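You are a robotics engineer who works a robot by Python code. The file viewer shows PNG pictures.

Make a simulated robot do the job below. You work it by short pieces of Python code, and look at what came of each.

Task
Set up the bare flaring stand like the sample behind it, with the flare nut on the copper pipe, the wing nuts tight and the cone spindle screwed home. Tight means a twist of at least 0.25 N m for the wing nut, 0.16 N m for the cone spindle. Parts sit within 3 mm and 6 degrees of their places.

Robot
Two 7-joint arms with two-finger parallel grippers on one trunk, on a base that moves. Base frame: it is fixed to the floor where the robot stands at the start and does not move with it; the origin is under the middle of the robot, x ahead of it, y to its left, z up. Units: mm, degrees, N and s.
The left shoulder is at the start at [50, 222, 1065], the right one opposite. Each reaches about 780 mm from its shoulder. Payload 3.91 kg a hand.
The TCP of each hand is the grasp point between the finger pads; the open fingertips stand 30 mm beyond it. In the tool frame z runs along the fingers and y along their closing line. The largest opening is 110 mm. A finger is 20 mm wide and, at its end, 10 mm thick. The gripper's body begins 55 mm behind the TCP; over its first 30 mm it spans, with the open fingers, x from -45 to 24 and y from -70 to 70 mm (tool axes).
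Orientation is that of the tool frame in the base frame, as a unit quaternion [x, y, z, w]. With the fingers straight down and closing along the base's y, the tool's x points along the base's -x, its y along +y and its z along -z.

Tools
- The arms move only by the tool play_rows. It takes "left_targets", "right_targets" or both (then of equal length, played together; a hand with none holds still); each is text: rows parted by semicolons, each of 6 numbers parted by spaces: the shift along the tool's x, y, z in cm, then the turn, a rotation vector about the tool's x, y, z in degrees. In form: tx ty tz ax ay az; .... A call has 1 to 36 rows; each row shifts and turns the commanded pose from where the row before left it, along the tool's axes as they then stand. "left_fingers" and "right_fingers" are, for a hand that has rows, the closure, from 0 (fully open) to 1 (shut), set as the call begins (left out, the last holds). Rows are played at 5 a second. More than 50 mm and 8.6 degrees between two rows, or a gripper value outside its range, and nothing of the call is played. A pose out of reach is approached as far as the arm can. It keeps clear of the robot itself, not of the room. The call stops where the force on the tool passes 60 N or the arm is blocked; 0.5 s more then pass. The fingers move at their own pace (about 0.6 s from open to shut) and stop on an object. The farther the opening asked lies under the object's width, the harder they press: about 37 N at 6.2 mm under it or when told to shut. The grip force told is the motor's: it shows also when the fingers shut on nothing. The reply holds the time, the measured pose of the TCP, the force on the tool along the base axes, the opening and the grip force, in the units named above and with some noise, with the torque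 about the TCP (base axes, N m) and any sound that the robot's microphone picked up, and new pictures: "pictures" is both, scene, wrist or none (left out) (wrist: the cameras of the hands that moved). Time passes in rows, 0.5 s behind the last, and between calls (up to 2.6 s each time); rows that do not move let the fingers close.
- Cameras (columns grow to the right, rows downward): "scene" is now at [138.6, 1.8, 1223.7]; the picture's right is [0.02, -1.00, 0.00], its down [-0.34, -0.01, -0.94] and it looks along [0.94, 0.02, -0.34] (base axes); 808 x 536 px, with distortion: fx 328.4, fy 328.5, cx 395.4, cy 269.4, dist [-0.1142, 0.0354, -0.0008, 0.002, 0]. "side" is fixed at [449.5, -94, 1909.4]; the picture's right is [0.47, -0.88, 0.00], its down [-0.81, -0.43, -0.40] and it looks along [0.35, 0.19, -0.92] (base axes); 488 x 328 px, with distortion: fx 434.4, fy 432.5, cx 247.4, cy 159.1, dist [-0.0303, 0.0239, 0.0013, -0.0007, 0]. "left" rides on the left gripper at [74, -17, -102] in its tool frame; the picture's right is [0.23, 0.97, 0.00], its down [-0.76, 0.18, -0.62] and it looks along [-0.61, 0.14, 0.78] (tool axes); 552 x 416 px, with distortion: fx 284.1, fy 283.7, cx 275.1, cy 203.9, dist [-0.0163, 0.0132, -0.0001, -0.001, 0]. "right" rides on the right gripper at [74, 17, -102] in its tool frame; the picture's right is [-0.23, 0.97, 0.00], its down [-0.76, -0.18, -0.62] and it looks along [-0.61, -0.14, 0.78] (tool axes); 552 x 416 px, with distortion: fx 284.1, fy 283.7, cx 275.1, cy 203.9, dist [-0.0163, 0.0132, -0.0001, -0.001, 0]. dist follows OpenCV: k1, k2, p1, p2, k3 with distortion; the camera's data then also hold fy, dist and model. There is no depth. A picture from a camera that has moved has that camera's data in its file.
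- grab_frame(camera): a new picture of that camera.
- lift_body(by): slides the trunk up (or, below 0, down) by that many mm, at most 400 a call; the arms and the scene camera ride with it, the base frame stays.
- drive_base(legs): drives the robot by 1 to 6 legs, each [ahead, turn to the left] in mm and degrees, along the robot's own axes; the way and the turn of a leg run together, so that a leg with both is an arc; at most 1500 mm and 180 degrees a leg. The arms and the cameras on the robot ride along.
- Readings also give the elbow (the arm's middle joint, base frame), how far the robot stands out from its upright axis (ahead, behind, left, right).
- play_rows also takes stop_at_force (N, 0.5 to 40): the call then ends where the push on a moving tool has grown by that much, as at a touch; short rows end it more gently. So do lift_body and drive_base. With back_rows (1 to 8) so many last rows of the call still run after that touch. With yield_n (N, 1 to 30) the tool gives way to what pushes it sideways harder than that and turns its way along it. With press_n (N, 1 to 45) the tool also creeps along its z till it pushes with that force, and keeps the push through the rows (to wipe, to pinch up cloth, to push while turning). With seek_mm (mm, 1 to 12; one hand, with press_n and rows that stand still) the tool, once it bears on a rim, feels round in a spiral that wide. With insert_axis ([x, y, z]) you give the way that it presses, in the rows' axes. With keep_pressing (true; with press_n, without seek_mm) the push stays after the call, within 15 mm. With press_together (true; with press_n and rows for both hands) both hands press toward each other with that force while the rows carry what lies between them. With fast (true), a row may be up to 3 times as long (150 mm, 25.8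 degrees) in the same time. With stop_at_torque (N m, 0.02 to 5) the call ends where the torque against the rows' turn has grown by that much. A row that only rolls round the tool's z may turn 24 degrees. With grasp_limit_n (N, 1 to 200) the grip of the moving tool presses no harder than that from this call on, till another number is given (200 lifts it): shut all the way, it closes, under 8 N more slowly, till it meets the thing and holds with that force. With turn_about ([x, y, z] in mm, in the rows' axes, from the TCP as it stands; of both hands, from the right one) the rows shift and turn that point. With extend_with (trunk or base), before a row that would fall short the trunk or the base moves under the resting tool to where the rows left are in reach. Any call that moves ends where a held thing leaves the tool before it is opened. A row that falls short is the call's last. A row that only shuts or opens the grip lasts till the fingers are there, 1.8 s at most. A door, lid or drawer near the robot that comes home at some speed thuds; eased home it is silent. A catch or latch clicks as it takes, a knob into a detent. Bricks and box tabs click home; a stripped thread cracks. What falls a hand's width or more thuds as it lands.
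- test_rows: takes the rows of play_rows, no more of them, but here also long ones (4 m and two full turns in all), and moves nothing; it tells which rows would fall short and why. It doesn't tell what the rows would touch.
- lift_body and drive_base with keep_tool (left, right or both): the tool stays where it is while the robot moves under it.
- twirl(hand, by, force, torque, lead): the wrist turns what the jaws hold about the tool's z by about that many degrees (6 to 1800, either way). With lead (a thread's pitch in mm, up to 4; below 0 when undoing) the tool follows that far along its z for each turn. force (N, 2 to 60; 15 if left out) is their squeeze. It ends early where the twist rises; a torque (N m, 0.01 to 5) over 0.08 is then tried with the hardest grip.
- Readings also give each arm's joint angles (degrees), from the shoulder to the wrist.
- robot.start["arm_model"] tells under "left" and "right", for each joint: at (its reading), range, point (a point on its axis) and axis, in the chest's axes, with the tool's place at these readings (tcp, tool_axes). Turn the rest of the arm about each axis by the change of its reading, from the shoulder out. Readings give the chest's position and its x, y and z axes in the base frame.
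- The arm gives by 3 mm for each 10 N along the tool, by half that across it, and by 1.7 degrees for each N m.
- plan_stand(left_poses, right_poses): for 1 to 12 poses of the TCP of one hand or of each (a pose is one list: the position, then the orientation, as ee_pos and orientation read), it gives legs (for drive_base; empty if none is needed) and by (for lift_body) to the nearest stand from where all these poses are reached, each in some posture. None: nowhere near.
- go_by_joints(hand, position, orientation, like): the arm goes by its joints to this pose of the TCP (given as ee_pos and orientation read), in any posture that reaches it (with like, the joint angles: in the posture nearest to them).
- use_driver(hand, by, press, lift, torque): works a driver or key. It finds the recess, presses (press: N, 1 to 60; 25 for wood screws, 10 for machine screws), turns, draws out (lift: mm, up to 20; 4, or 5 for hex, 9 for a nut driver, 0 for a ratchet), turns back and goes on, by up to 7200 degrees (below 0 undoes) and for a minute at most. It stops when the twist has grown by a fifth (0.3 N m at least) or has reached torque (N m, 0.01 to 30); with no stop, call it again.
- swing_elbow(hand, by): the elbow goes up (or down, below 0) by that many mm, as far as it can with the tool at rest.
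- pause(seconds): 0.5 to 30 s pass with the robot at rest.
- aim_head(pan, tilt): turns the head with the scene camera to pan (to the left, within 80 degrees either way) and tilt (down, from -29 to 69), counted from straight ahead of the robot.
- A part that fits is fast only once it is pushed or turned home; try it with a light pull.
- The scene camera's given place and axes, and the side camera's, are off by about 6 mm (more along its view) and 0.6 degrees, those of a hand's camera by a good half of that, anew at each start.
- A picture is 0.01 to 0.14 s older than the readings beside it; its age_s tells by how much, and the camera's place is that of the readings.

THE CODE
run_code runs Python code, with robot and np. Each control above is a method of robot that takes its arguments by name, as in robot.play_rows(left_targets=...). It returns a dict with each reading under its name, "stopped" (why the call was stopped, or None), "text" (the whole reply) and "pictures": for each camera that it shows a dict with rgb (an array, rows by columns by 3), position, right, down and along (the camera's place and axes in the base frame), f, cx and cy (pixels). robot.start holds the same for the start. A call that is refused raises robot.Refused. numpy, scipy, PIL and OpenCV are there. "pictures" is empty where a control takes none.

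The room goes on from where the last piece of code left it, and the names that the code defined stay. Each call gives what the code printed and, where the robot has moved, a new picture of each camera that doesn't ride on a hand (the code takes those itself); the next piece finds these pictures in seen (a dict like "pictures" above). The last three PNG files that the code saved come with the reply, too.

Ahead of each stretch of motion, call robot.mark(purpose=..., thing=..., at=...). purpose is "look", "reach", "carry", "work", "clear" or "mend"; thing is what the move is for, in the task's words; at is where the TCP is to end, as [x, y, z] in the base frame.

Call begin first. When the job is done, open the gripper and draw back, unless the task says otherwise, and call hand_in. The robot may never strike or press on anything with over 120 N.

Request:
begin()

```text
The code runs in /workdir/runs/start0.
clock: 0.0
left_ee_pos: [434.4, 239.8, 1153.9]
left_orientation: [-0.001, 1.0, 0.0, 0.0]
left_wrist_force: [-0.1, -0.8, 0.5]
left_ft_torque: [0.01, 0.02, 0.0]
left_grip_width: 109.9
left_grip_force: 0.1
left_joint angles: [129.1, 41.1, -95.0, 79.5, -63.4, 115.2, -136.8]
left_elbow: [233.8, 401.6, 1214.3]
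right_ee_pos: [276.1, -43.3, 1220.6]
right_orientation: [-0.001, 1.0, 0.0, 0.0]
right_wrist_force: [0.6, -0.1, 0.3]
right_ft_torque: [-0.02, 0.02, -0.02]
right_grip_width: 110.0
right_grip_force: 0.1
right_joint angles: [135.7, 18.3, -74.9, 87.7, -42.8, 115.2, -93.2]
right_elbow: [251.3, -293.7, 1274.5]
trunk travel left (down, up): [-307.0, 176.0]
robot x, y, heading: [-0.1, 0.1, 0.0]
stands out: [483.0, 293.0, 467.0, 363.0]
chest position: [1.3, 0.5, 1064.9]
chest axes: [[1.0, 0.0, 0.0], [0.0, 1.0, 0.0], [0.0, 0.0, 1.0]]
head pan, tilt: [1.1, 20.1]
at 0 s; pictures: scene, side
```

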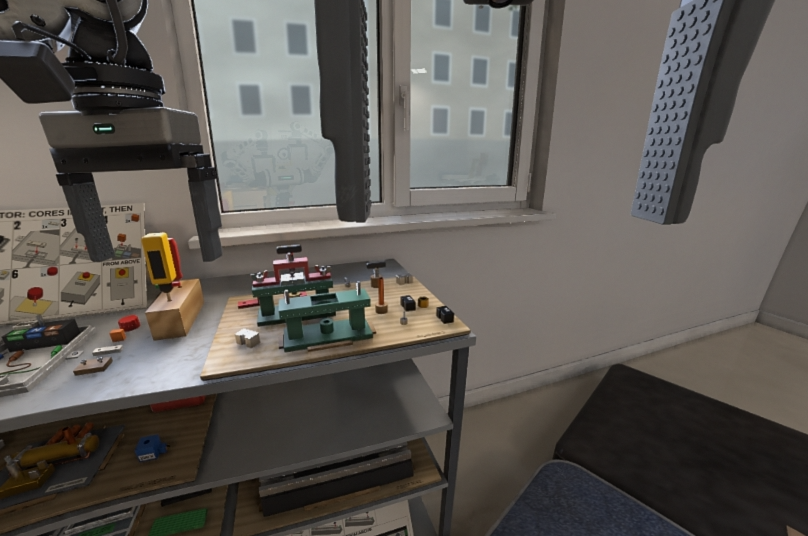

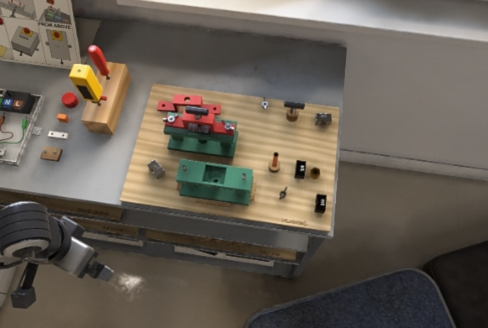

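```python
import numpy as np, cv2
from PIL import Image
st=robot.start
print(st.keys())
for k,v in st['pictures'].items():
    print(k,{a:(b if a!='rgb' else b.shape) for a,b in v.items()})
print(st['arm_model'])
def crop(p,x0,y0,x1,y1,s,name):
    im=p['rgb'] if isinstance(p,dict) else p
    c=im[y0:y1,x0:x1]
    c=cv2.resize(c,None,fx=s,fy=s,interpolation=cv2.INTER_CUBIC)
    Image.fromarray(c).save(name)
crop(st['pictures']['scene'],190,220,490,390,4,'a.png')
crop(st['pictures']['side'],110,70,350,240,5,'b.png')
```

```text
dict_keys(['stopped', 'text', 'clock', 'left_ee_pos', 'left_orientation', 'left_wrist_force', 'left_ft_torque', 'left_grip_width', 'left_grip_force', 'left_joint angles', 'left_elbow', 'right_ee_pos', 'right_orientation', 'right_wrist_force', 'right_ft_torque', 'right_grip_width', 'right_grip_force', 'right_joint angles', 'right_elbow', 'trunk travel left (down, up)', 'robot x, y, heading', 'stands out', 'chest position', 'chest axes', 'head pan, tilt', 'pictures', 'arm_model'])
scene {'position': array([ 138.6,    1.8, 1223.7]), 'right': array([ 0.0184, -0.9998,  0.    ]), 'down': array([-0.3428, -0.0063, -0.9394]), 'along': array([ 0.9392,  0.0173, -0.3429]), 'f': 328.4, 'cx': 395.4, 'cy': 269.4, 'fy': 328.5, 'dist': array([-0.1142,  0.0354, -0.0008,  0.002 ,  0.    ]), 'model': 'radial', 'age_s': 0.055, 'rgb': (536, 808, 3)}
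right {'position': array([ 202.4,  -26.1, 1323. ]), 'right': array([ 0.2251,  0.9743, -0.0013]), 'down': array([ 0.7623, -0.1753,  0.6231]), 'along': array([ 0.6069, -0.1413, -0.7822]), 'f': 284.1, 'cx': 275.1, 'cy': 203.9, 'fy': 283.7, 'dist': array([-0.0163,  0.0132, -0.0001, -0.001 ,  0.    ]), 'model': 'radial', 'age_s': 0.047, 'rgb': (416, 552, 3)}
left {'position': array([ 361.1,  222.1, 1255.4]), 'right': array([-0.2285,  0.9736, -0.001 ]), 'down': array([0.7607, 0.1791, 0.6239]), 'along': array([ 0.6076,  0.1417, -0.7815]), 'f': 284.1, 'cx': 275.1, 'cy': 203.9, 'fy': 283.7, 'dist': array([-0.0163,  0.0132, -0.0001, -0.001 ,  0.    ]), 'model': 'radial', 'age_s': 0.027, 'rgb': (416, 552, 3)}
side {'position': array([ 449.5,  -94. , 1909.4]), 'right': array([ 0.4674, -0.8841,  0.    ]), 'down': array([-0.8105, -0.4285, -0.3994]), 'along': array([ 0.3531,  0.1867, -0.9168]), 'f': 434.4, 'cx': 247.4, 'cy': 159.1, 'fy': 432.5, 'dist': array([-0.0303,  0.0239,  0.0013, -0.0007,  0.    ]), 'model': 'radial', 'age_s': 0.033, 'rgb': (328, 488, 3)}
{'left': {'at': [129.06, 41.09, -95.01, 79.53, -63.43, 115.16, -136.79], 'range': [[-66.0, 170.0], [-23.0, 147.0], [-147.0, 147.0], [2.0, 144.0], [-164.0, 164.0], [-115.0, 115.0], [-172.0, 172.0]], 'point': [[50.0, 157.8, 0.0], [50.0, 222.2, 0.0], [102.2, 280.9, 42.4], [235.4, 402.8, 148.2], [305.7, 361.4, 195.5], [435.1, 240.3, 278.8], [435.1, 240.2, 223.8]], 'axis': [[0.0, -1.0, 0.0], [-0.6302, 0.0, 0.7764], [-0.5852, -0.6573, -0.475], [0.5832, 0.0659, -0.8097], [-0.6604, 0.6188, -0.4253], [0.6839, 0.7295, -0.0005], [0.0002, 0.0005, 1.0]], 'slides': [False, False, False, False, False, False, False], 'tcp': [435.0, 240.2, 88.8], 'tool_axes': [[-1.0, -0.0011, 0.0002], [-0.0011, 1.0, -0.0005], [-0.0002, -0.0005, -1.0]]}, 'right':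 {'at': [135.71, 18.26, -74.87, 87.74, -42.84, 115.15, -93.25], 'range': [[-66.0, 170.0], [-23.0, 147.0], [-147.0, 147.0], [2.0, 144.0], [-164.0, 164.0], [-115.0, 115.0], [-172.0, 172.0]], 'point': [[50.0, -157.8, 0.0], [50.0, -222.2, 0.0], [109.2, -250.2, 60.7], [247.8, -297.1, 210.3], [265.7, -220.8, 262.7], [275.6, -43.9, 346.0], [275.6, -43.9, 291.0]], 'axis': [[0.0, -1.0, 0.0], [0.7158, 0.0, -0.6983], [0.6631, -0.3133, 0.6798], [-0.7481, -0.2478, 0.6156], [0.0506, 0.9037, 0.4252], [-0.9984, 0.0558, 0.0002], [-0.0002, 0.0002, -1.0]], 'slides': [False, False, False, False, False, False, False], 'tcp': [275.6, -43.8, 156.0], 'tool_axes': [[-1.0, -0.0009, 0.0002], [-0.0009, 1.0, 0.0002], [-0.0002, 0.0002, -1.0]]}}
at 0 s; pictures: a.png, b.png
```

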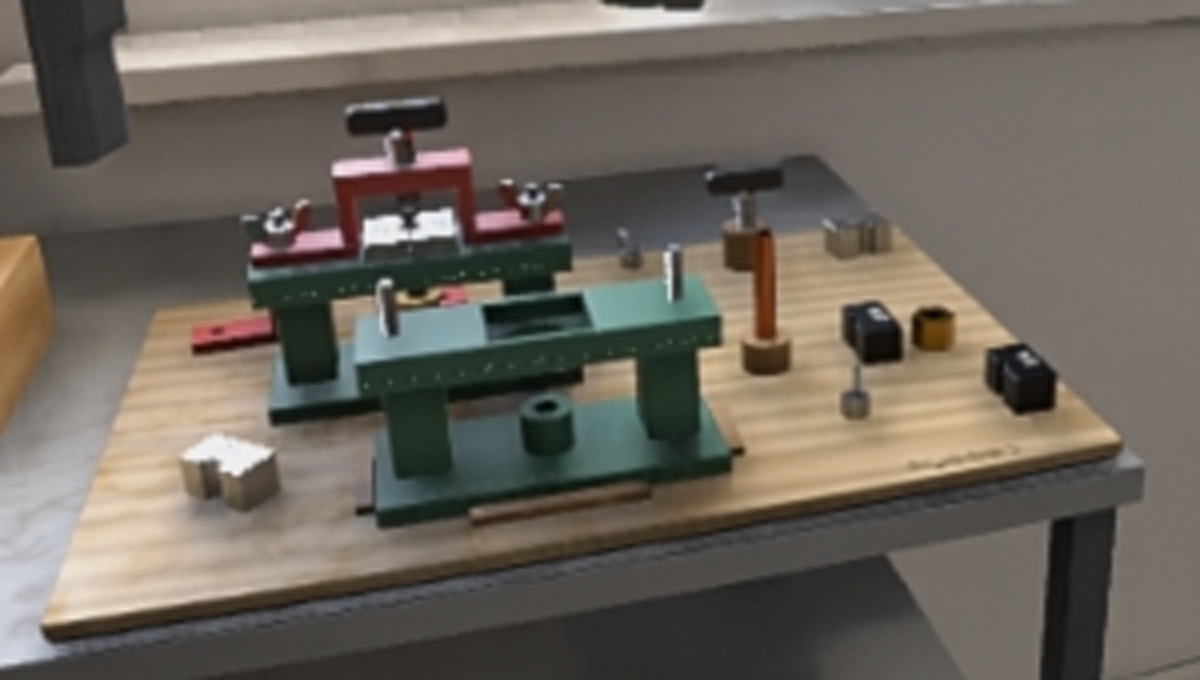

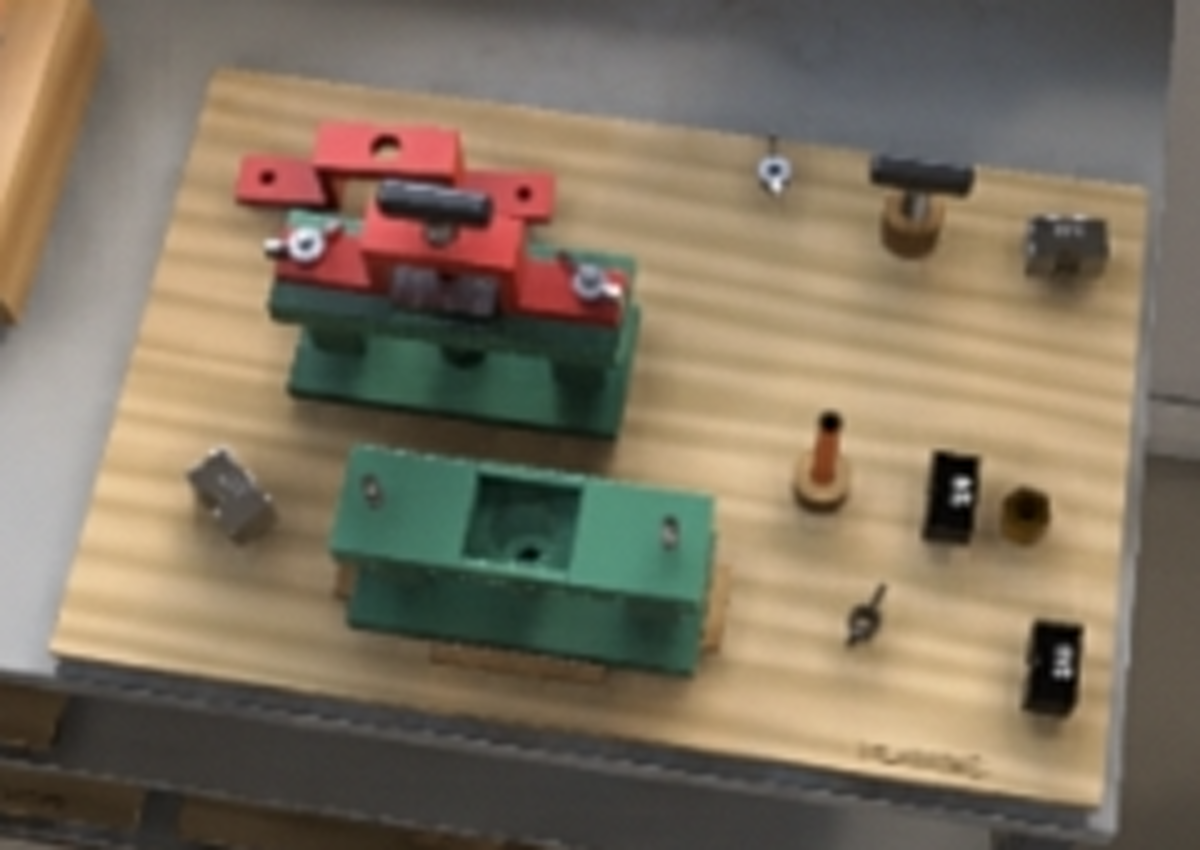

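```python
from scipy.spatial.transform import Rotation as Rot
def K(p): return np.array([[p['f'],0,p['cx']],[0,p.get('fy',p['f']),p['cy']],[0,0,1.]])
def Rc(p): return np.array([p['right'],p['down'],p['along']],float)
def ray(p,uv):
    u=cv2.undistortPointsIter(np.array([[uv]],float),K(p),np.array(p['dist'],float),None,None,(3,100,1e-9))[0,0]
    d=Rc(p).T@np.array([u[0],u[1],1.]); return np.array(p['position'],float),d/np.linalg.norm(d)
def proj(p,X):
    X=np.atleast_2d(np.array(X,float)); c=(X-np.array(p['position']))@Rc(p).T
    uv,_=cv2.projectPoints(c,np.zeros(3),np.zeros(3),K(p),np.array(p['dist'],float)); return uv[:,0]
def onz(p,uv,z):
    o,d=ray(p,uv); return o+d*(z-o[2])/d[2]
def tri(*obs):
    A=np.zeros((3,3));b=np.zeros(3);rs=[]
    for p,uv in obs:
        o,d=ray(p,uv);M=np.eye(3)-np.outer(d,d);A+=M;b+=M@o;rs.append((o,M))
    X=np.linalg.solve(A,b); return X,[float(np.linalg.norm(M@(X-o))) for o,M in rs]
np.set_printoptions(precision=2,suppress=True)
S0=st['pictures']['scene'];D0=st['pictures']['side']
sc=lambda x,y:(190+(x+.5)/4-.5,220+(y+.5)/4-.5)
sd=lambda x,y:(110+(x+.5)/5-.5,70+(y+.5)/5-.5)
pts={'boardFL':((42,627),(52,652)),'boardFR':((1122,442),(1098,805)),'boardBL':((155,312),(217,70)),'boardBR':((893,226),(1145,187)),
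'studL':((385,281),(371,482)),'studR':((673,246),(671,521)),'pipetop':((764,232),(830,421)),'spindle':((744,176),(922,172)),'sampleT':((396,110),(435,200)),
'topFL':((358,365),(332,548)),'topFR':((721,316),(708,600)),'topBR':((703,278),(716,495)),'topBL':((356,318),(353,447)),'nut':((933,313),(1026,508)),'dieL':((228,450),(230,490))}
for k,(a,b) in pts.items(): print(k,*tri((S0,sc(*a)),(D0,sd(*b))))
Image.fromarray(st['pictures']['left']['rgb']).resize((1104,832),Image.BICUBIC).save('a.png')
Image.fromarray(st['pictures']['right']['rgb']).resize((1104,832),Image.BICUBIC).save('b.png')
```

```text
boardFL [603.06 364.9  841.87] [5.088924600794827, 5.088924600794671]
boardFR [ 781.34 -151.58  845.39] [2.434291228950638, 2.434291228950555]
boardBL [944.51 483.47 840.95] [4.238591628218196, 4.238591628218274]
boardBR [1124.42  -32.93  841.6 ] [3.35524262123113, 3.35524262123118]
studL [727.22 227.19 963.27] [4.08339149327603, 4.083391493276154]
studR [776.43  90.51 963.75] [2.0636479788354887, 2.0636479788354385]
pipetop [869.65  50.18 935.52] [0.4895230925747251, 0.48952309257471777]
spindle [1031.55   74.7   914.93] [0.5539117843084238, 0.5539117843083868]
sampleT [ 850.29  257.15 1016.08] [3.113809539212039, 3.1138095392118483]
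topFL [698.32 235.87 931.2 ] [3.3655880031462013, 3.3655880031462706]
topFR [760.21  63.36 930.93] [3.303917394873139, 3.3039173948731233]
topBR [809.98  81.5  931.27] [0.2383663352751758, 0.2383663352751929]
topBL [748.17 254.33 932.74] [3.471168814662312, 3.471168814662306]
nut [901.42 -53.16 868.43] [1.1308815854603778, 1.1308815854603602]
dieL [716.28 320.69 870.15] [4.103165383495711, 4.103165383495804]
at 0 s; pictures: a.png, b.png
```

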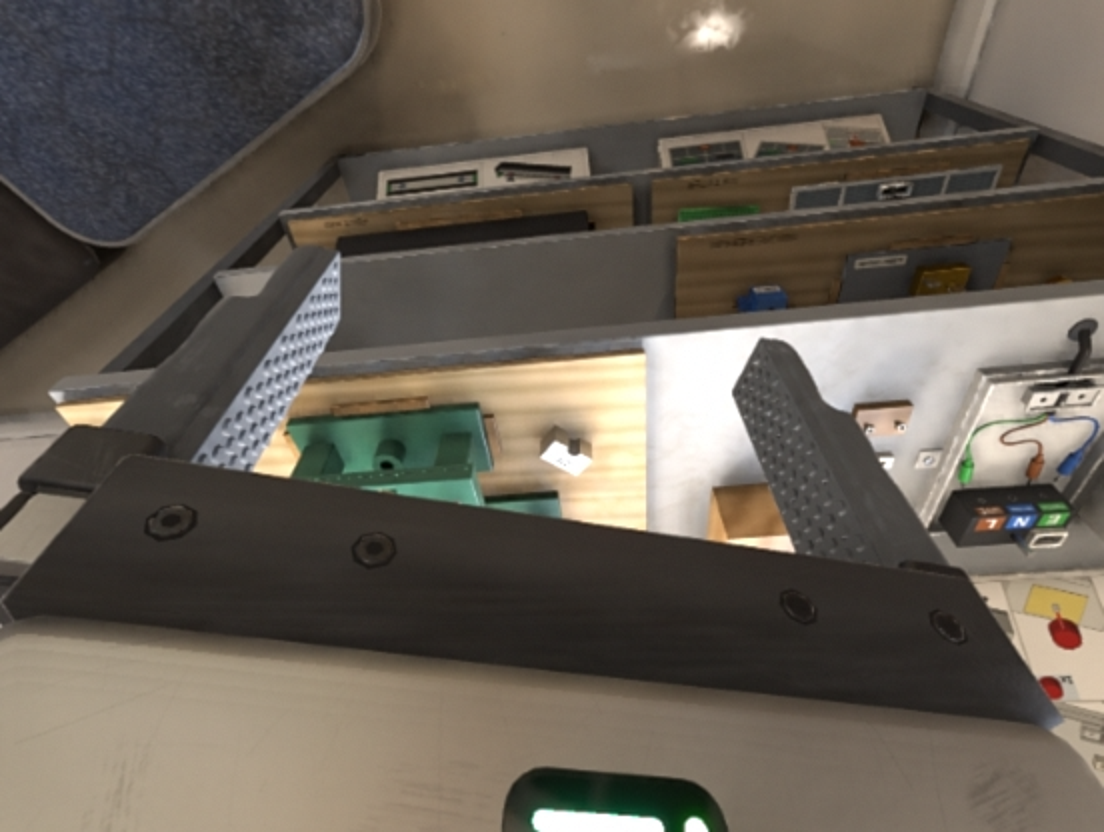

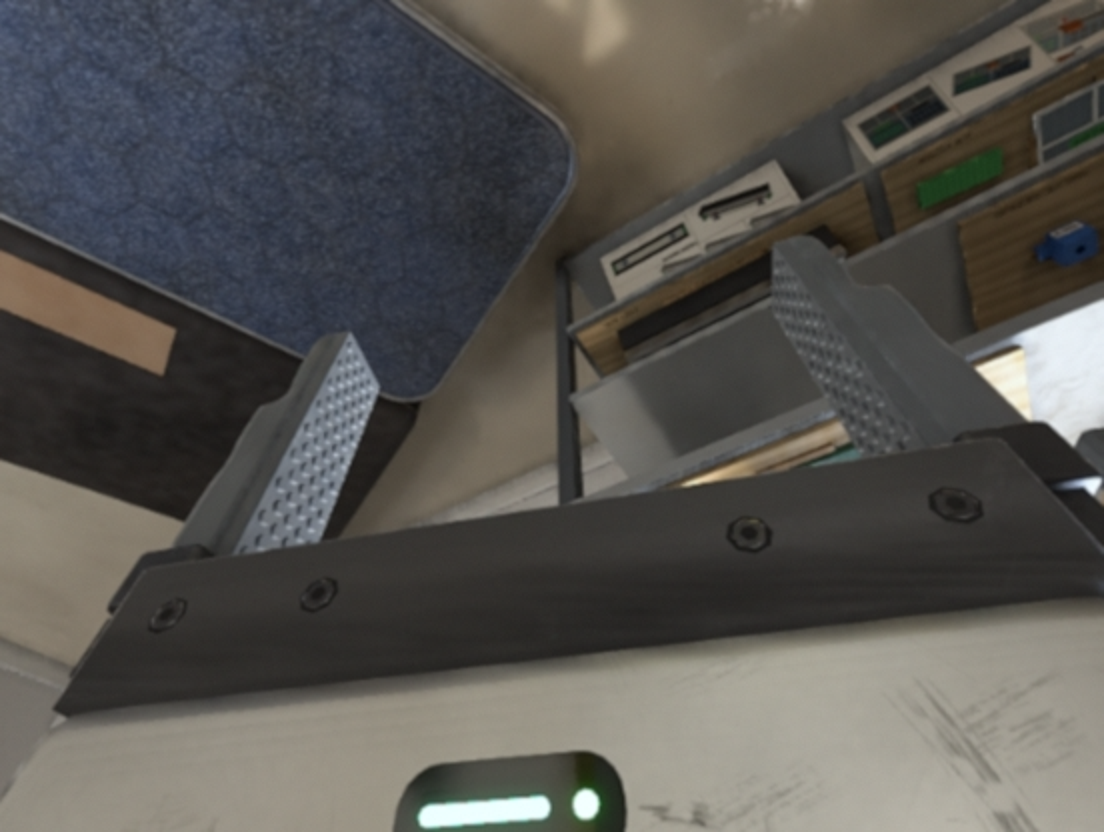

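```python
TH=np.radians(19.2)
def uv2b(u,v,z): return np.array([u*np.cos(TH)-v*np.sin(TH),u*np.sin(TH)+v*np.cos(TH),z])
def b2uv(X): return np.array([X[0]*np.cos(TH)+X[1]*np.sin(TH),-X[0]*np.sin(TH)+X[1]*np.cos(TH),X[2]])
R0=Rot.from_quat([0,1,0,0])
def Rdown(yaw): return Rot.from_euler('z',yaw,degrees=True)*R0
for k,(xy,z) in {'yoke':((386,146),892),'yokeL':((267,177),852),'yokeR':((525,193),852),'w1':((774,172),855),'w2':((864,622),855),'dieR':((1067,238),868),'dieL':((230,490),868),'blk1':((953,492),868),'blk2':((1055,662),868),'nut':((1026,508),866),'tableFR':((1115,835),832),'tableBR':((1175,-120),832)}.items():
    X=onz(D0,sd(*xy),z); print(k,X,b2uv(X))
def P(u,v,z,yaw): return list(uv2b(u,v,z))+list(Rdown(19.2+yaw).as_quat())
L=[P(782,67,885,0),P(990,-5,905,-90),P(762,-97,1000,-90)]
Rr=[P(838,-239,940,0),P(999,-268,930,90),P(1005,-360,885,0),P(1015,-205,880,0),P(762,-97,1050,0)]
print(robot.plan_stand(left_poses=L,right_poses=Rr))
print(robot.plan_stand(left_poses=L))
print(robot.plan_stand(right_poses=Rr))
print([m for m in dir(robot) if not m.startswith('_')])
```

```text
yoke [923.35 343.22 892.  ] [984.86  20.47 892.  ]
yokeL [893.28 409.16 852.  ] [978.16  92.63 852.  ]
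yokeR [951.93 275.56 852.  ] [989.61 -52.83 852.  ]
w1 [1027.67  157.72  855.  ] [1022.37 -189.02  855.  ]
w2 [810.99  -4.16 855.  ] [ 764.51 -270.64  855.  ]
dieR [1058.29   -6.04  868.  ] [ 997.44 -353.74  868.  ]
dieL [717.95 317.41 868.  ] [782.4   63.65 868.  ]
blk1 [892.26 -14.79 868.  ] [ 837.76 -307.4   868.  ]
blk2 [832.24 -99.44 868.  ] [ 753.25 -367.6   868.  ]
nut [902.66 -51.94 866.  ] [ 835.36 -345.91  866.  ]
tableFR [ 775.99 -163.7   832.  ] [ 678.99 -409.79  832.  ]
tableBR [1341.61   40.03  832.  ] [1280.15 -403.4   832.  ]
{'stopped': None, 'text': 'legs: None\nby: None', 'legs': None, 'by': None, 'pictures': {}}
{'stopped': None, 'text': 'legs: [[0.0, 36.9], [375.0, 0.0], [0.0, -66.9]]\nby: 0.0', 'legs': [[0.0, 36.9], [375.0, 0.0], [0.0, -66.9]], 'by': 0.0, 'pictures': {}}
{'stopped': None, 'text': 'legs: None\nby: None', 'legs': None, 'by': None, 'pictures': {}}
['Refused', 'start']
at 0 s; pictures: scene, side
```

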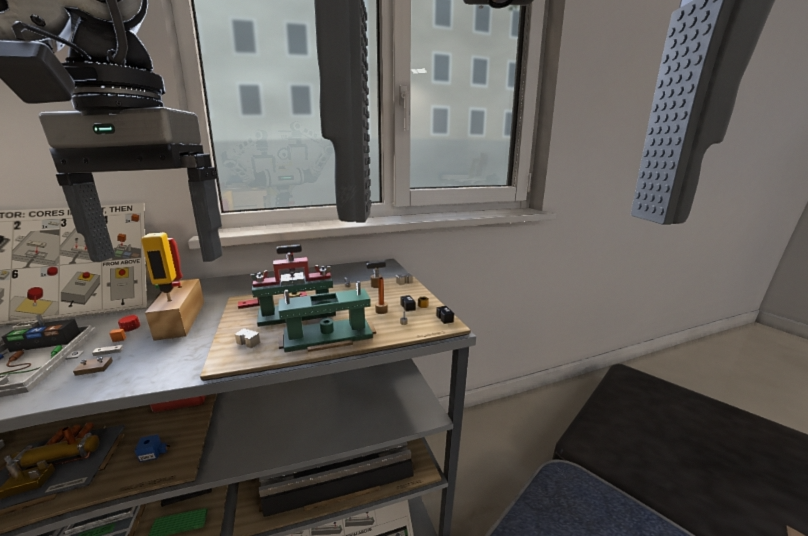

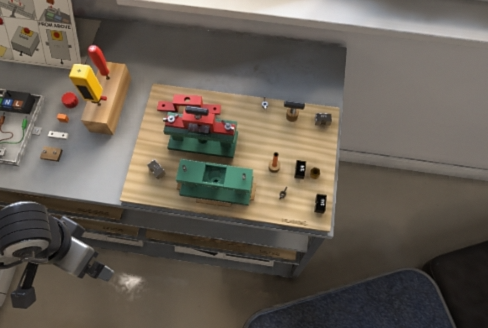

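```python
AM=st['arm_model']
def fk(hand,q,full=False):
    m=AM[hand];T=np.eye(4);pts=[];axs=[]
    for i in range(7):
        a=np.array(m['axis'][i]);a=a/np.linalg.norm(a);p=np.array(m['point'][i])
        pts.append(T[:3,:3]@p+T[:3,3]);axs.append(T[:3,:3]@a)
        R=cv2.Rodrigues(a*np.radians(q[i]-m['at'][i]))[0]
        Ti=np.eye(4);Ti[:3,:3]=R;Ti[:3,3]=p-R@p;T=T@Ti
    pos=T[:3,:3]@np.array(m['tcp'])+T[:3,3];R=T[:3,:3]@np.array(m['tool_axes']).T
    return (pos,R,np.array(pts),np.array(axs)) if full else (pos,R)
for h in ['left','right']:
    p,R,pts,axs=fk(h,[0]*7,True);print(h,p,R,pts,axs,sep='\n')
for q4 in [2,10,20,30,40]:
    p,R,pts,axs=fk('right',[0,0,0,q4,0,0,0],True);print(q4,np.linalg.norm(pts[5]-pts[1]))
def endof(legs,x=0,y=0,h=0):
    for a,t in legs:
        if abs(t)<1e-6: x+=a*np.cos(np.radians(h));y+=a*np.sin(np.radians(h))
        else:
            r=a/np.radians(t);x+=r*(np.sin(np.radians(h+t))-np.sin(np.radians(h)));y-=r*(np.cos(np.radians(h+t))-np.cos(np.radians(h)));h+=t
    return x,y,h
def ps(**k):
    r=robot.plan_stand(**k)
    if r['legs'] is None: return None
    x,y,h=endof(r['legs']);return b2uv([x,y,0])[:2],round(h-19.2,1),r['by']
for n,p in {'yoke':P(985,20,905,-90),'spindle':P(999,-268,930,90),'dieR':P(1000,-355,885,0),'w1':P(1022,-189,880,0),'top':P(762,-97,1050,0),'pipe':P(838,-239,940,0)}.items():
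    print(n,'L',ps(left_poses=[p]),'R',ps(right_poses=[p]))
```

```text
left
[  49.98  222.24 -775.57]
[[-1. -0.  0.]
 [-0.  1.  0.]
 [-0.  0. -1.]]
[[  50.    157.8     0.  ]
 [  50.    222.2     0.  ]
 [  50.03  222.24  -89.27]
 [  70.06  222.19 -297.58]
 [  50.09  222.22 -389.74]
 [  50.1   222.12 -585.57]
 [  50.04  222.17 -640.57]]
[[ 0. -1.  0.]
 [ 1.  0.  0.]
 [-0. -0.  1.]
 [-0. -1. -0.]
 [-0. -0.  1.]
 [-0. -1. -0.]
 [-0. -0.  1.]]
right
[  50.07 -222.06 -775.51]
[[-1. -0.  0.]
 [-0.  1.  0.]
 [-0.  0. -1.]]
[[  50.   -157.8     0.  ]
 [  50.   -222.2     0.  ]
 [  50.01 -222.22  -89.29]
 [  70.05 -222.23 -297.59]
 [  50.09 -222.19 -389.73]
 [  50.03 -222.17 -585.51]
 [  50.04 -222.15 -640.51]]
[[ 0. -1.  0.]
 [-1.  0.  0.]
 [ 0.  0. -1.]
 [ 0. -1. -0.]
 [ 0.  0. -1.]
 [ 0. -1. -0.]
 [ 0.  0. -1.]]
2 586.1197210578042
10 586.7748398235003
20 583.5757222067972
30 575.9364718246617
40 563.915277880696
yoke L (array([357.25, 114.01]), -49.2, 0.0) R (array([357.25, 114.01]), 40.8, 0.0)
spindle L (array([357.25, 114.01]), -109.2, 0.0) R (array([357.25, 114.01]), 40.8, 0.0)
dieR L None R None
w1 L (array([357.25, 114.01]), -109.2, 0.0) R (array([357.25, 114.01]), 40.8, 0.0)
top L (array([357.25, 114.01]), -34.2, 0.0) R (array([357.25, 114.01]), -19.2, 0.0)
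pipe L (array([357.25, 114.01]), -79.2, 0.0) R (array([357.25, 114.01]), -4.2, 0.0)
at 0 s; pictures: scene, side
```

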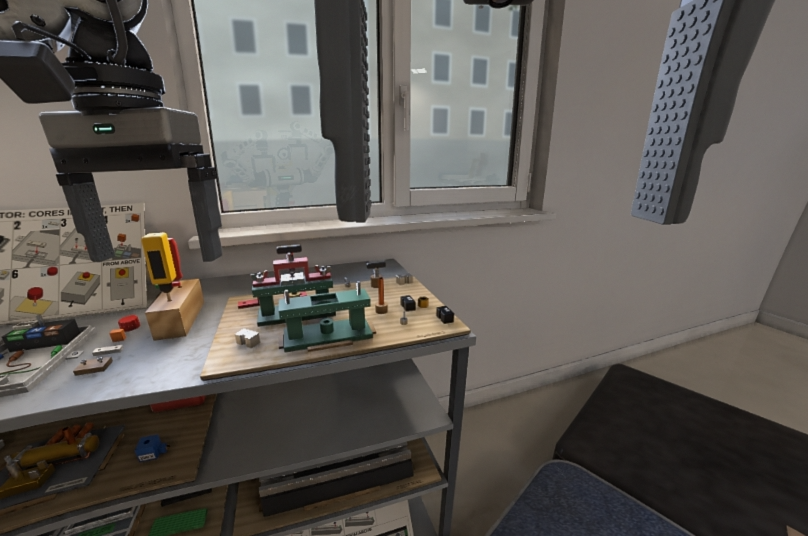

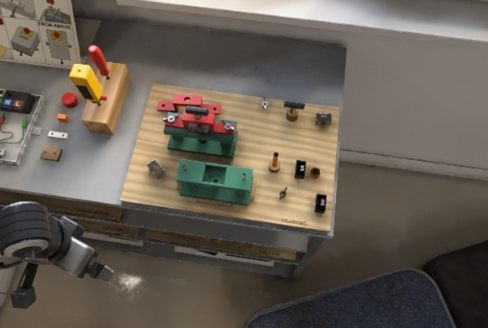

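```python
L0=st['pictures']['left'];R0p=st['pictures']['right']
X,e=tri((S0,(565,461)),(D0,(420,269)),(R0p,(565/2,135/2)),(L0,(368/2,45/2)));print(X,b2uv(X),e)
X,e=tri((S0,(565,461)),(D0,(420,269)));print(X,b2uv(X),e)
X,e=tri((S0,(560,461)),(D0,(418,269)),(R0p,(420/2,398/2)),(L0,(110/2,243/2)));print('blue corner',X,b2uv(X),e)
X2,e=tri((D0,(247,324)),(R0p,(572/2,150/2)),(L0,(368/2,45/2)));print('blue corner2',X2,b2uv(X2),e)
for uv in [(395/2,0),(0,215/2)]:
    Y=onz(R0p,uv,X[2]);print(Y,b2uv(Y))
crop(S0,400,330,808,536,3,'a.png');crop(D0,0,180,488,328,3,'b.png')
```

```text
[ 416.7   -71.28 1056.94] [ 370.08 -204.35 1056.94] [128.0860520088727, 369.7848471169022, 154.62087019216625, 238.81259956508276]
[1011.63 -596.89  143.31] [ 759.07 -896.38  143.31] [28.71929343839914, 28.71929343839905]
blue corner [1032.7  -588.79  105.3 ] [ 781.62 -895.66  105.3 ] [33.46695808513295, 13.360751694317399, 7.6053235434714175, 12.816001332784781]
blue corner2 [528.13 -55.13  95.03] [ 480.63 -225.74   95.03] [5.907671032936131, 16.292473880505934, 22.07463451387187]
[ 197.52 -304.4   105.3 ] [  86.43 -352.42  105.3 ]
[  361.82 -1282.95   105.3 ] [  -80.22 -1330.58   105.3 ]
at 0 s; pictures: a.png, b.png
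```

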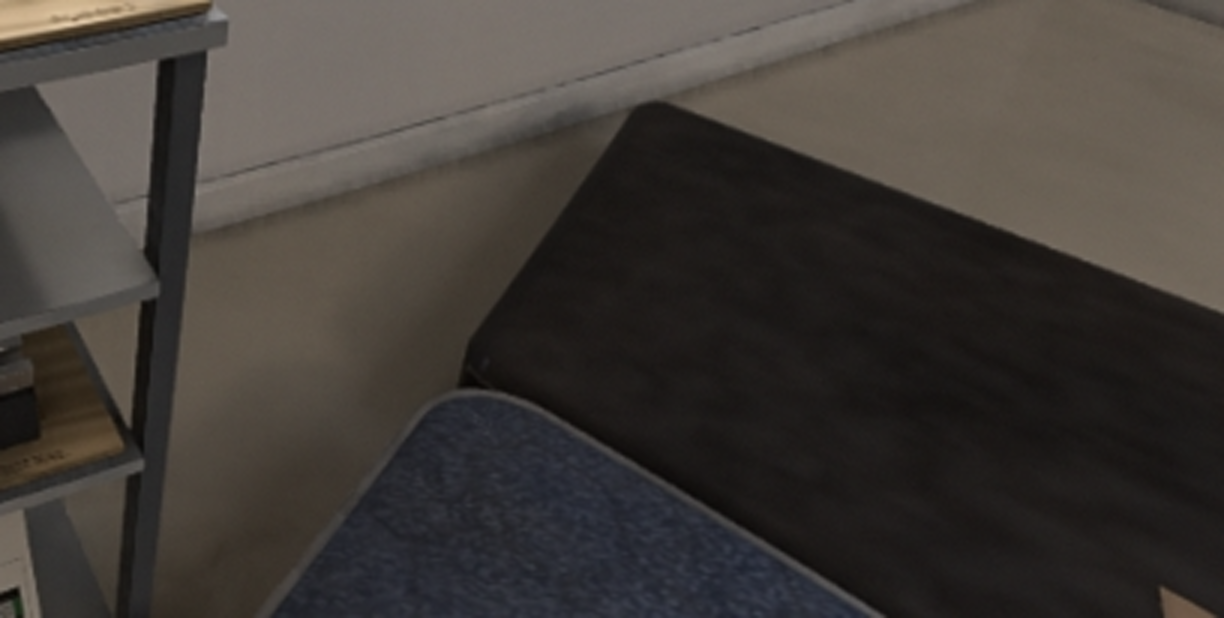

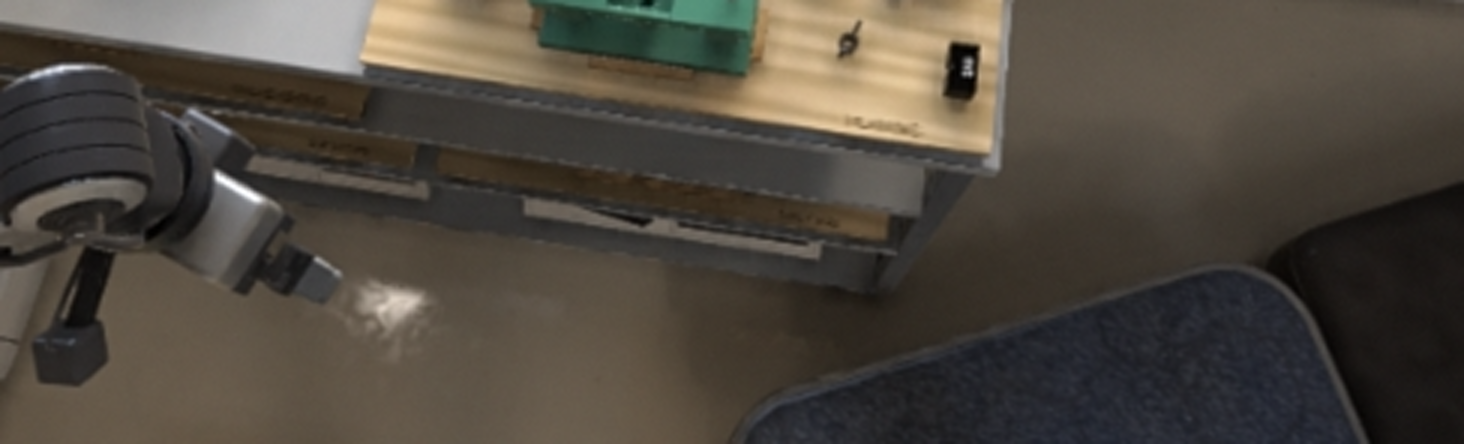

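```python
robot.mark(purpose="look",thing="floor between the base and the bench",at=[276.1,-43.3,1220.6])
r=robot.aim_head(pan=0,tilt=65)
print(r['text'])
S1=r['pictures']['scene']
Image.fromarray(S1['rgb']).resize((1616,1072),Image.BICUBIC).save('a.png')
print({a:b for a,b in S1.items() if a!='rgb'})
```

```text
clock: 1.0
left_ee_pos: [434.5, 239.8, 1153.9]
left_orientation: [-0.001, 1.0, 0.0, 0.0]
left_wrist_force: [0.4, -0.8, 0.1]
left_ft_torque: [0.02, -0.02, 0.0]
left_grip_width: 109.9
left_grip_force: 0.0
left_joint angles: [129.1, 41.1, -95.0, 79.5, -63.4, 115.2, -136.8]
left_elbow: [233.8, 401.6, 1214.3]
right_ee_pos: [276.1, -43.3, 1220.6]
right_orientation: [0.0, 1.0, 0.0, 0.0]
right_wrist_force: [-0.1, 0.9, -0.7]
right_ft_torque: [0.0, 0.03, -0.04]
right_grip_width: 110.0
right_grip_force: 0.2
right_joint angles: [135.7, 18.3, -74.9, 87.7, -42.8, 115.2, -93.2]
right_elbow: [251.3, -293.7, 1274.5]
trunk travel left (down, up): [-307.0, 176.0]
robot x, y, heading: [-0.1, 0.1, 0.0]
stands out: [483.0, 293.0, 467.0, 363.0]
chest position: [1.3, 0.5, 1064.9]
chest axes: [[1.0, 0.0, 0.0], [0.0, 1.0, 0.0], [0.0, 0.0, 1.0]]
head pan, tilt: [1.1, 20.1]
cut short: leg 1
{'position': array([ 138.6,    1.8, 1223.7]), 'right': array([ 0.02, -1.  ,  0.  ]), 'down': array([-0.34, -0.01, -0.94]), 'along': array([ 0.94,  0.02, -0.34]), 'f': 328.4, 'cx': 395.4, 'cy': 269.4, 'fy': 328.5, 'dist': array([-0.11,  0.04, -0.  ,  0.  ,  0.  ]), 'model': 'radial', 'age_s': 0.024}
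at 1 s; pictures: scene, side, a.png
```

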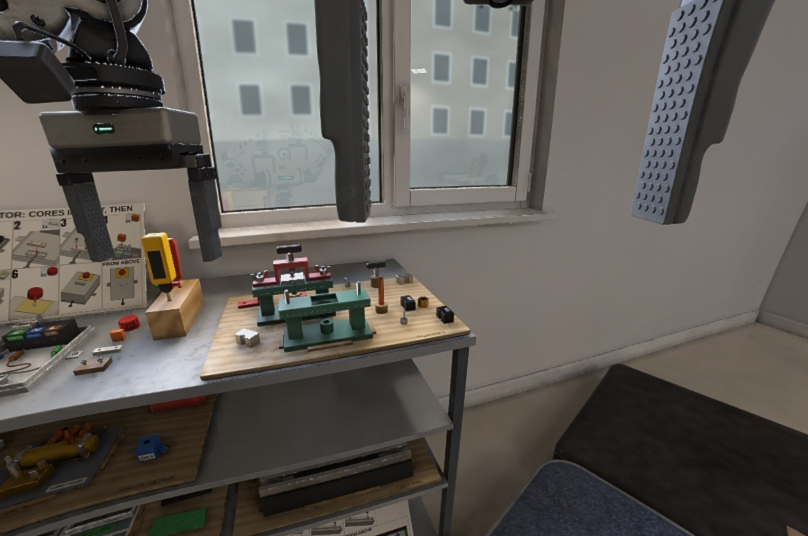

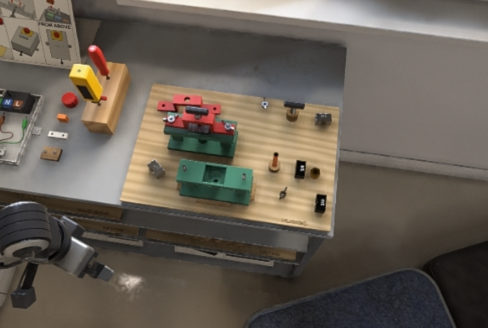

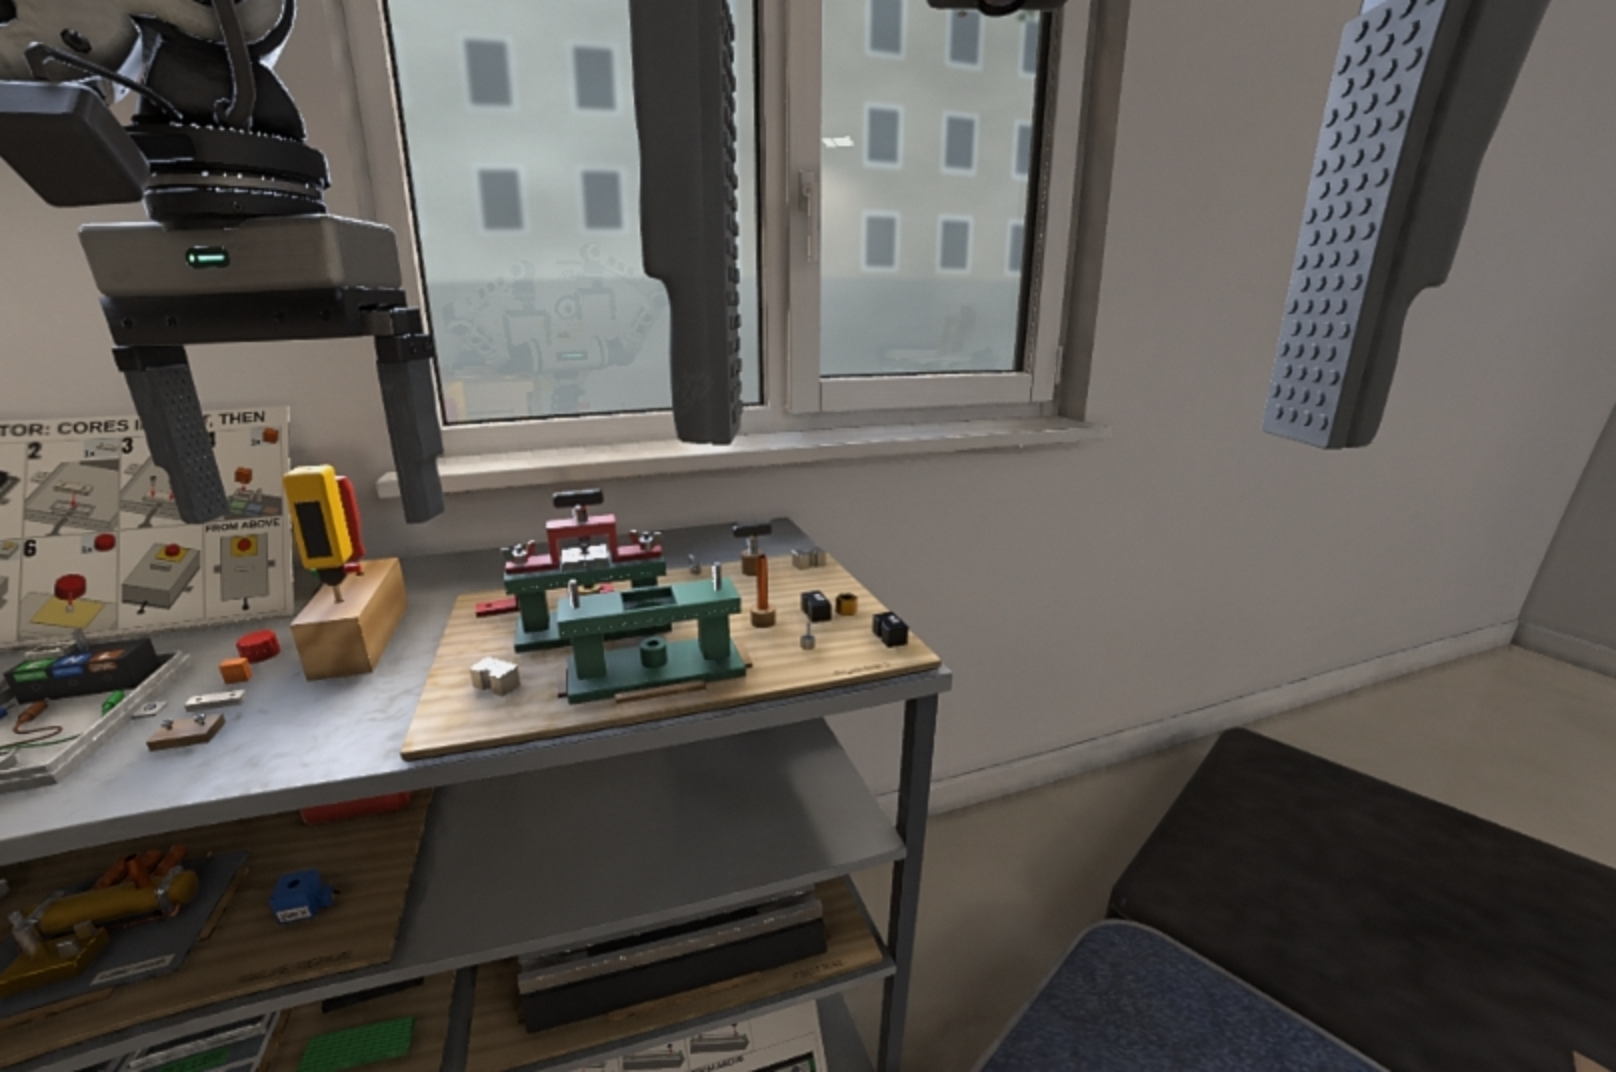

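```python
from scipy.optimize import least_squares
def ik(hand,pos,R,q0,w=0.02,qref=None):
    rg=np.array(AM[hand]['range']);qref=np.array(q0 if qref is None else qref,float)
    def f(q):
        p,Rq=fk(hand,q);return np.r_[p-pos,300*Rot.from_matrix(Rq@R.T).as_rotvec(),w*(q-qref)]
    s=least_squares(f,np.clip(q0,rg[:,0]+.01,rg[:,1]-.01),bounds=(rg[:,0],rg[:,1]))
    return s.x,np.linalg.norm(s.fun[:6])
def ikm(hand,pos,R,q0):
    rg=np.array(AM[hand]['range']);mid=rg.mean(1);hw=(rg[:,1]-rg[:,0])/2
    def f(q):
        p,Rq=fk(hand,q);return np.r_[p-pos,300*Rot.from_matrix(Rq@R.T).as_rotvec(),2*((q-mid)/hw)**4]
    s=least_squares(f,np.clip(q0,rg[:,0]+.01,rg[:,1]-.01),bounds=(rg[:,0],rg[:,1]),max_nfev=60)
    return s.x,np.linalg.norm(s.fun[:6])
def chestpose(u,v,z,yaw,bu,bv,bh,cz):
    Rz=Rot.from_euler('z',-bh,degrees=True)
    return Rz.apply([u-bu,v-bv,z-cz]),Rdown(yaw-bh).as_matrix()
poses={'pipe':(838,-239,945,0),'pipeup':(762,-97,1050,0),'stand':(762,-97,960,90),'nut':(835,-346,880,0),'dieR':(1000,-355,885,0),'dieRup':(1000,-355,980,0),'dieL':(782,64,885,45),'yoke':(985,20,910,90),'yokeup':(900,-10,1110,90),'w1':(1022,-189,880,0),'w2':(765,-271,880,0),'studL':(762,-24,990,0),'studR':(762,-170,990,0),'sp':(999,-268,935,90),'sptop':(762,-97,1090,90)}
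q0=np.array(st['right_joint angles'])
for (bu,bv,bh,cz) in [(365,85,28,1065),(365,85,28,1160)]:
    print(bu,bv,bh,cz)
    for n,p in poses.items():
        q,e=ikm('right',*chestpose(*p,bu,bv,bh,cz),q0);print(n,q.round(0),round(e,1),fk('right',q,True)[2][3].round(0))
```

```text
365 85 28 1065
pipe [  45.  116.  -47.  111.  -73.   85. -150.] 0.0 [ -22. -497.   92.]
pipeup [ 170.   84. -133.  125.  -61.  115. -107.] 0.6 [  72. -516.   44.]
stand [  57.   78.  -30.  142.  -73.  115. -172.] 68.2 [ 120. -511.  -25.]
nut [  68.  116.  -78.   99.  -82.   81. -169.] 0.0 [ -54. -498.   47.]
dieR [ 114.   85. -116.   62.  -90.   88. -172.] 35.8 [  93. -517.   10.]
dieRup [ 145.   81. -136.   60.  -90.   99. -172.] 41.9 [  97. -514.   42.]
dieL [ 101.   59. -101.  124.  -86.   86. -132.] 0.0 [ 219. -466.   30.]
yoke [ 131.   44. -147.  110.  -90.   57. -172.] 145.3 [ 228. -422.  132.]
yokeup [ 113.   57.  -76.  107.  -70.  115. -172.] 122.1 [ 212. -462.   73.]
w1 [  95.   70.  -96.   64.  -88.   89. -159.] 0.0 [ 168. -496.    8.]
w2 [  68.  126.  -78.  124.  -83.   78. -154.] 0.0 [ -95. -475.   63.]
studL [ 125.   76. -102.  131.  -68.  101.  -96.] 0.0 [ 128. -506.   50.]
studR [  48.  122.  -36.  130.  -63.   89. -135.] 0.0 [ -49. -480.  111.]
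sp [ 133.   73. -147.  115. -111.   79. -172.] 273.1 [ 132. -504.   55.]
sptop [ 133.   76.  -87.  129.  -52.  115. -172.] 75.8 [ 118. -505.   65.]
365 85 28 1160
pipe [  49.  110.  -65.  112.  -83.   72. -148.] 0.0 [  -9. -508.   64.]
pipeup [  23.  116.  -15.  135.  -66.   80. -118.] 0.0 [  19. -492.  123.]
stand [ 137.   76. -147.  144.  -97.   82. -172.] 74.6 [ 117. -509.   48.]
nut [  66.  111.  -93.   96.  -83.   64. -169.] 0.0 [ -30. -507.   35.]
dieR [  61.   83.  -73.   60.  -90.   76. -172.] 37.0 [ 101. -515.  -22.]
dieRup [ 114.   85. -116.   62.  -90.   88. -172.] 35.8 [  93. -517.   10.]
dieL [  82.   58.  -99.  122. -102.   79. -131.] 0.0 [ 224. -463.  -26.]
yoke [ 117.   43. -147.  104.  -98.   49. -172.] 123.1 [ 257. -419.   87.]
yokeup [  92.   59.  -65.  114.  -81.  115. -172.] 111.4 [ 218. -468.   15.]
w1 [  75.   68.  -87.   60.  -90.   78. -160.] 0.0 [ 175. -491.  -31.]
w2 [  43.  119.  -82.  121.  -88.   50. -150.] 0.0 [ -35. -492.   95.]
studL [ 99.  79. -94. 136. -86.  92. -96.] 0.0 [ 123. -511.   10.]
studR [  50.  118.  -57.  135.  -80.   76. -131.] 0.0 [ -38. -494.   87.]
sp [ 110.   75. -147.  104. -130.   55. -172.] 240.9 [ 140. -506.   16.]
sptop [  78.   79.  -45.  139.  -66.  115. -172.] 66.9 [ 120. -512.   -0.]
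at 1 s; pictures: none, as the robot has not moved
```

```python
from scipy.spatial.transform import Slerp
last=r
def cur(h='right'):
    return np.array(last[h+'_ee_pos'],float),Rot.from_quat(last[h+'_orientation'])
def mkpath(wps,start=None,v=40,w=7.5,blend=40,ramp=2.0):
    # wps: list of (pos,Rot[,vmax])
    p0,r0=start if start is not None else cur()
    Ps=[p0]+[np.array(x[0],float) for x in wps];Rs=[r0]+[x[1] for x in wps];Vs=[(x[2] if len(x)>2 else v) for x in wps]
    n=len(wps);sl=Slerp(np.arange(n+1),Rot.concatenate(Rs));Ps=np.array(Ps)
    Ls=np.linalg.norm(np.diff(Ps,axis=0),axis=1)
    lin=lambda s:np.r_[[np.interp(s,np.arange(n+1),Ps[:,k]) for k in range(3)],s]
    pts=[];s0=0
    for i in range(1,n+1):
        if i<n:
            b=min(blend,Ls[i-1]*.5,Ls[i]*.5);a=i-b/max(Ls[i-1],1e-6);c=i+b/max(Ls[i],1e-6)
            pts+= [lin(s) for s in np.linspace(s0,a,60,endpoint=False)]
            A,B,C=lin(a),lin(i),lin(c)
            pts+=[(1-t)**2*A+2*t*(1-t)*B+t*t*C for t in np.linspace(0,1,40,endpoint=False)];s0=c
        else: pts+=[lin(s) for s in np.linspace(s0,n,60)]
    pts=np.array(pts);pts[:,3]=np.clip(pts[:,3],0,n);RR=sl(pts[:,3])
    dp=np.linalg.norm(np.diff(pts[:,:3],axis=0),axis=1);da=np.degrees((RR[:-1].inv()*RR[1:]).magnitude())
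    vv=np.array([Vs[min(int(s),n-1)] for s in pts[:-1,3]])
    T=np.r_[0,np.cumsum(np.maximum(dp/vv,da/w)+1e-9)]
    N=max(1,int(np.ceil(T[-1])))
    while True:
        k=np.arange(N)+.5;wt=np.minimum(1,np.minimum(k,N-k)/ramp+.15) if ramp>0 else np.ones(N)
        if wt.sum()>=T[-1]-1e-6: break
        N+=1
    tt=np.cumsum(wt)/wt.sum()*T[-1]
    out=np.array([[np.interp(t,T,pts[:,k]) for k in range(4)] for t in tt])
    return [(p0,r0)]+[(o[:3],sl(min(o[3],n))) for o in out]
def rows_of(path):
    rows=[]
    for (pa,ra),(pb,rb) in zip(path[:-1],path[1:]):
        rows.append(np.r_[ra.inv().apply(pb-pa)/10,(ra.inv()*rb).as_rotvec(degrees=True)])
    return rows
def txt(rows): return '; '.join(' '.join('%.4f'%x for x in r_) for r_ in rows)
def yawof(R):
    x=R.apply([-1,0,0]);y=np.degrees(np.arctan2(x[1],x[0]))-19.2
    return (y+300)%360-300
def rep(r,h='right'):
    global last
    last=r;p,R=cur(h)
    print('t',r['clock'],'uvz',b2uv(p),'yaw %.2f'%yawof(R),'zax',b2uv(R.apply([0,0,1]))[:2]*57.3,'F',b2uv(r[h+'_wrist_force']),'T',r[h+'_ft_torque'],'w',r[h+'_grip_width'],'gf',r[h+'_grip_force'],'q',r[h+'_joint angles'],'stopped',r['stopped'])
    known=('clock','left_','right_ee','right_ori','right_wrist_force:','right_ft_torque:','right_grip','right_joint','right_elbow','trunk travel','robot x','stands out','chest ','head pan')
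    for l in r['text'].split('\n'):
        if not l.startswith(known): print('   >',l)
    return r
def W(u,v,z,yaw,vm=None): return (uv2b(u,v,z),Rdown(19.2+yaw))+((vm,) if vm else ())
def clos(wd): return float(np.clip(1-wd/110,0,1))
def go(wps,width=None,test=False,hold=0,v=40,w=7.5,blend=40,ramp=2.0,start=None,**kw):
    rows=rows_of(mkpath(wps,start=start,v=v,w=w,blend=blend,ramp=ramp))+[np.zeros(6)]*hold
    if test:
        t=robot.test_rows(right_targets=txt(rows));print(len(rows),t['text']);return t
    if width is not None: kw['right_fingers']=clos(width)
    return rep(robot.play_rows(right_targets=txt(rows),**kw))
print(last['right_orientation'],last['right_ee_pos'])
poses={'ready':(760,60,1130,-90),'pipe':(838,-239,945,-90),'pipeup':(762,-97,1050,-90),'stand':(762,-97,960,-90),'nut':(835,-346,880,-90),'dieR':(1000,-355,885,-180),'dieRup':(1000,-355,980,-180),'dieL':(782,64,885,-45),'yoke':(985,20,910,-90),'yokeup':(900,-10,1110,-90),'w1':(1022,-189,880,-180),'w2':(765,-271,880,-180),'studL':(762,-24,990,-90),'studR':(762,-170,990,-90),'sp':(999,-268,935,-90),'sptop':(762,-97,1090,-90)}
for (bu,bv,bh,cz) in [(365,85,25,1180)]:
    print(bu,bv,bh,cz)
    for n,p in poses.items():
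        q,e=ikm('right',*chestpose(*p,bu,bv,bh,cz),[80,80,-80,110,-80,80,0]);print(n,q.round(0),round(e,1),fk('right',q,True)[2][3].round(0))
t=go([(np.array([347,-190,1030.]),Rdown(-115))],test=True)
```

```text
[0.0, 1.0, 0.0, 0.0] [276.1, -43.3, 1220.6]
365 85 25 1180
ready [ 128.   52. -105.  119.  -63.   93.    0.] 0.0 [ 212. -443.  118.]
pipe [ 24. 108. -47. 111. -81.  64. -57.] 0.0 [  30. -510.   76.]
pipeup [ 73.  90. -58. 134. -80. 100. -20.] 0.0 [  70. -520.    5.]
stand [  0.  96. -10. 135. -93.  79. -20.] 0.0 [  70. -519.   27.]
nut [ 24. 107. -65.  94. -73.  51. -80.] 0.0 [  30. -512.   67.]
dieR [ 69.  69. -83.  36. -84.  77.  -9.] 0.0 [ 169. -493.  -42.]
dieRup [ 90.  74. -92.  43. -88.  88.  -6.] 0.0 [ 153. -502.   -1.]
dieL [  78.   53.  -97.  118. -105.   79.  -43.] 0.0 [ 242. -447.  -43.]
yoke [ 84.  46. -95.  71. -91.  79. -40.] 0.0 [ 270. -422.  -26.]
yokeup [ 121.   58. -109.   96.  -73.   96.  -29.] 0.0 [ 202. -464.   84.]
w1 [ 74.  61. -88.  55. -90.  76.  18.] 0.0 [ 204. -474.  -42.]
w2 [ 27. 114. -71. 119. -88.  45.  34.] 0.0 [   9. -502.   94.]
studL [ 96.  74. -96. 134. -89.  88.  -6.] 0.0 [ 149. -503.    8.]
studR [ 34. 114. -46. 133. -81.  69. -39.] 0.0 [   0. -499.   99.]
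sp [ 81.  73. -88.  60. -89.  82. -79.] 0.0 [ 153. -502.  -16.]
sptop [109.  88. -86. 132. -73. 107. -18.] 0.0 [  80. -519.   12.]
17 every row is in reach
at 1 s; pictures: scene, side
```

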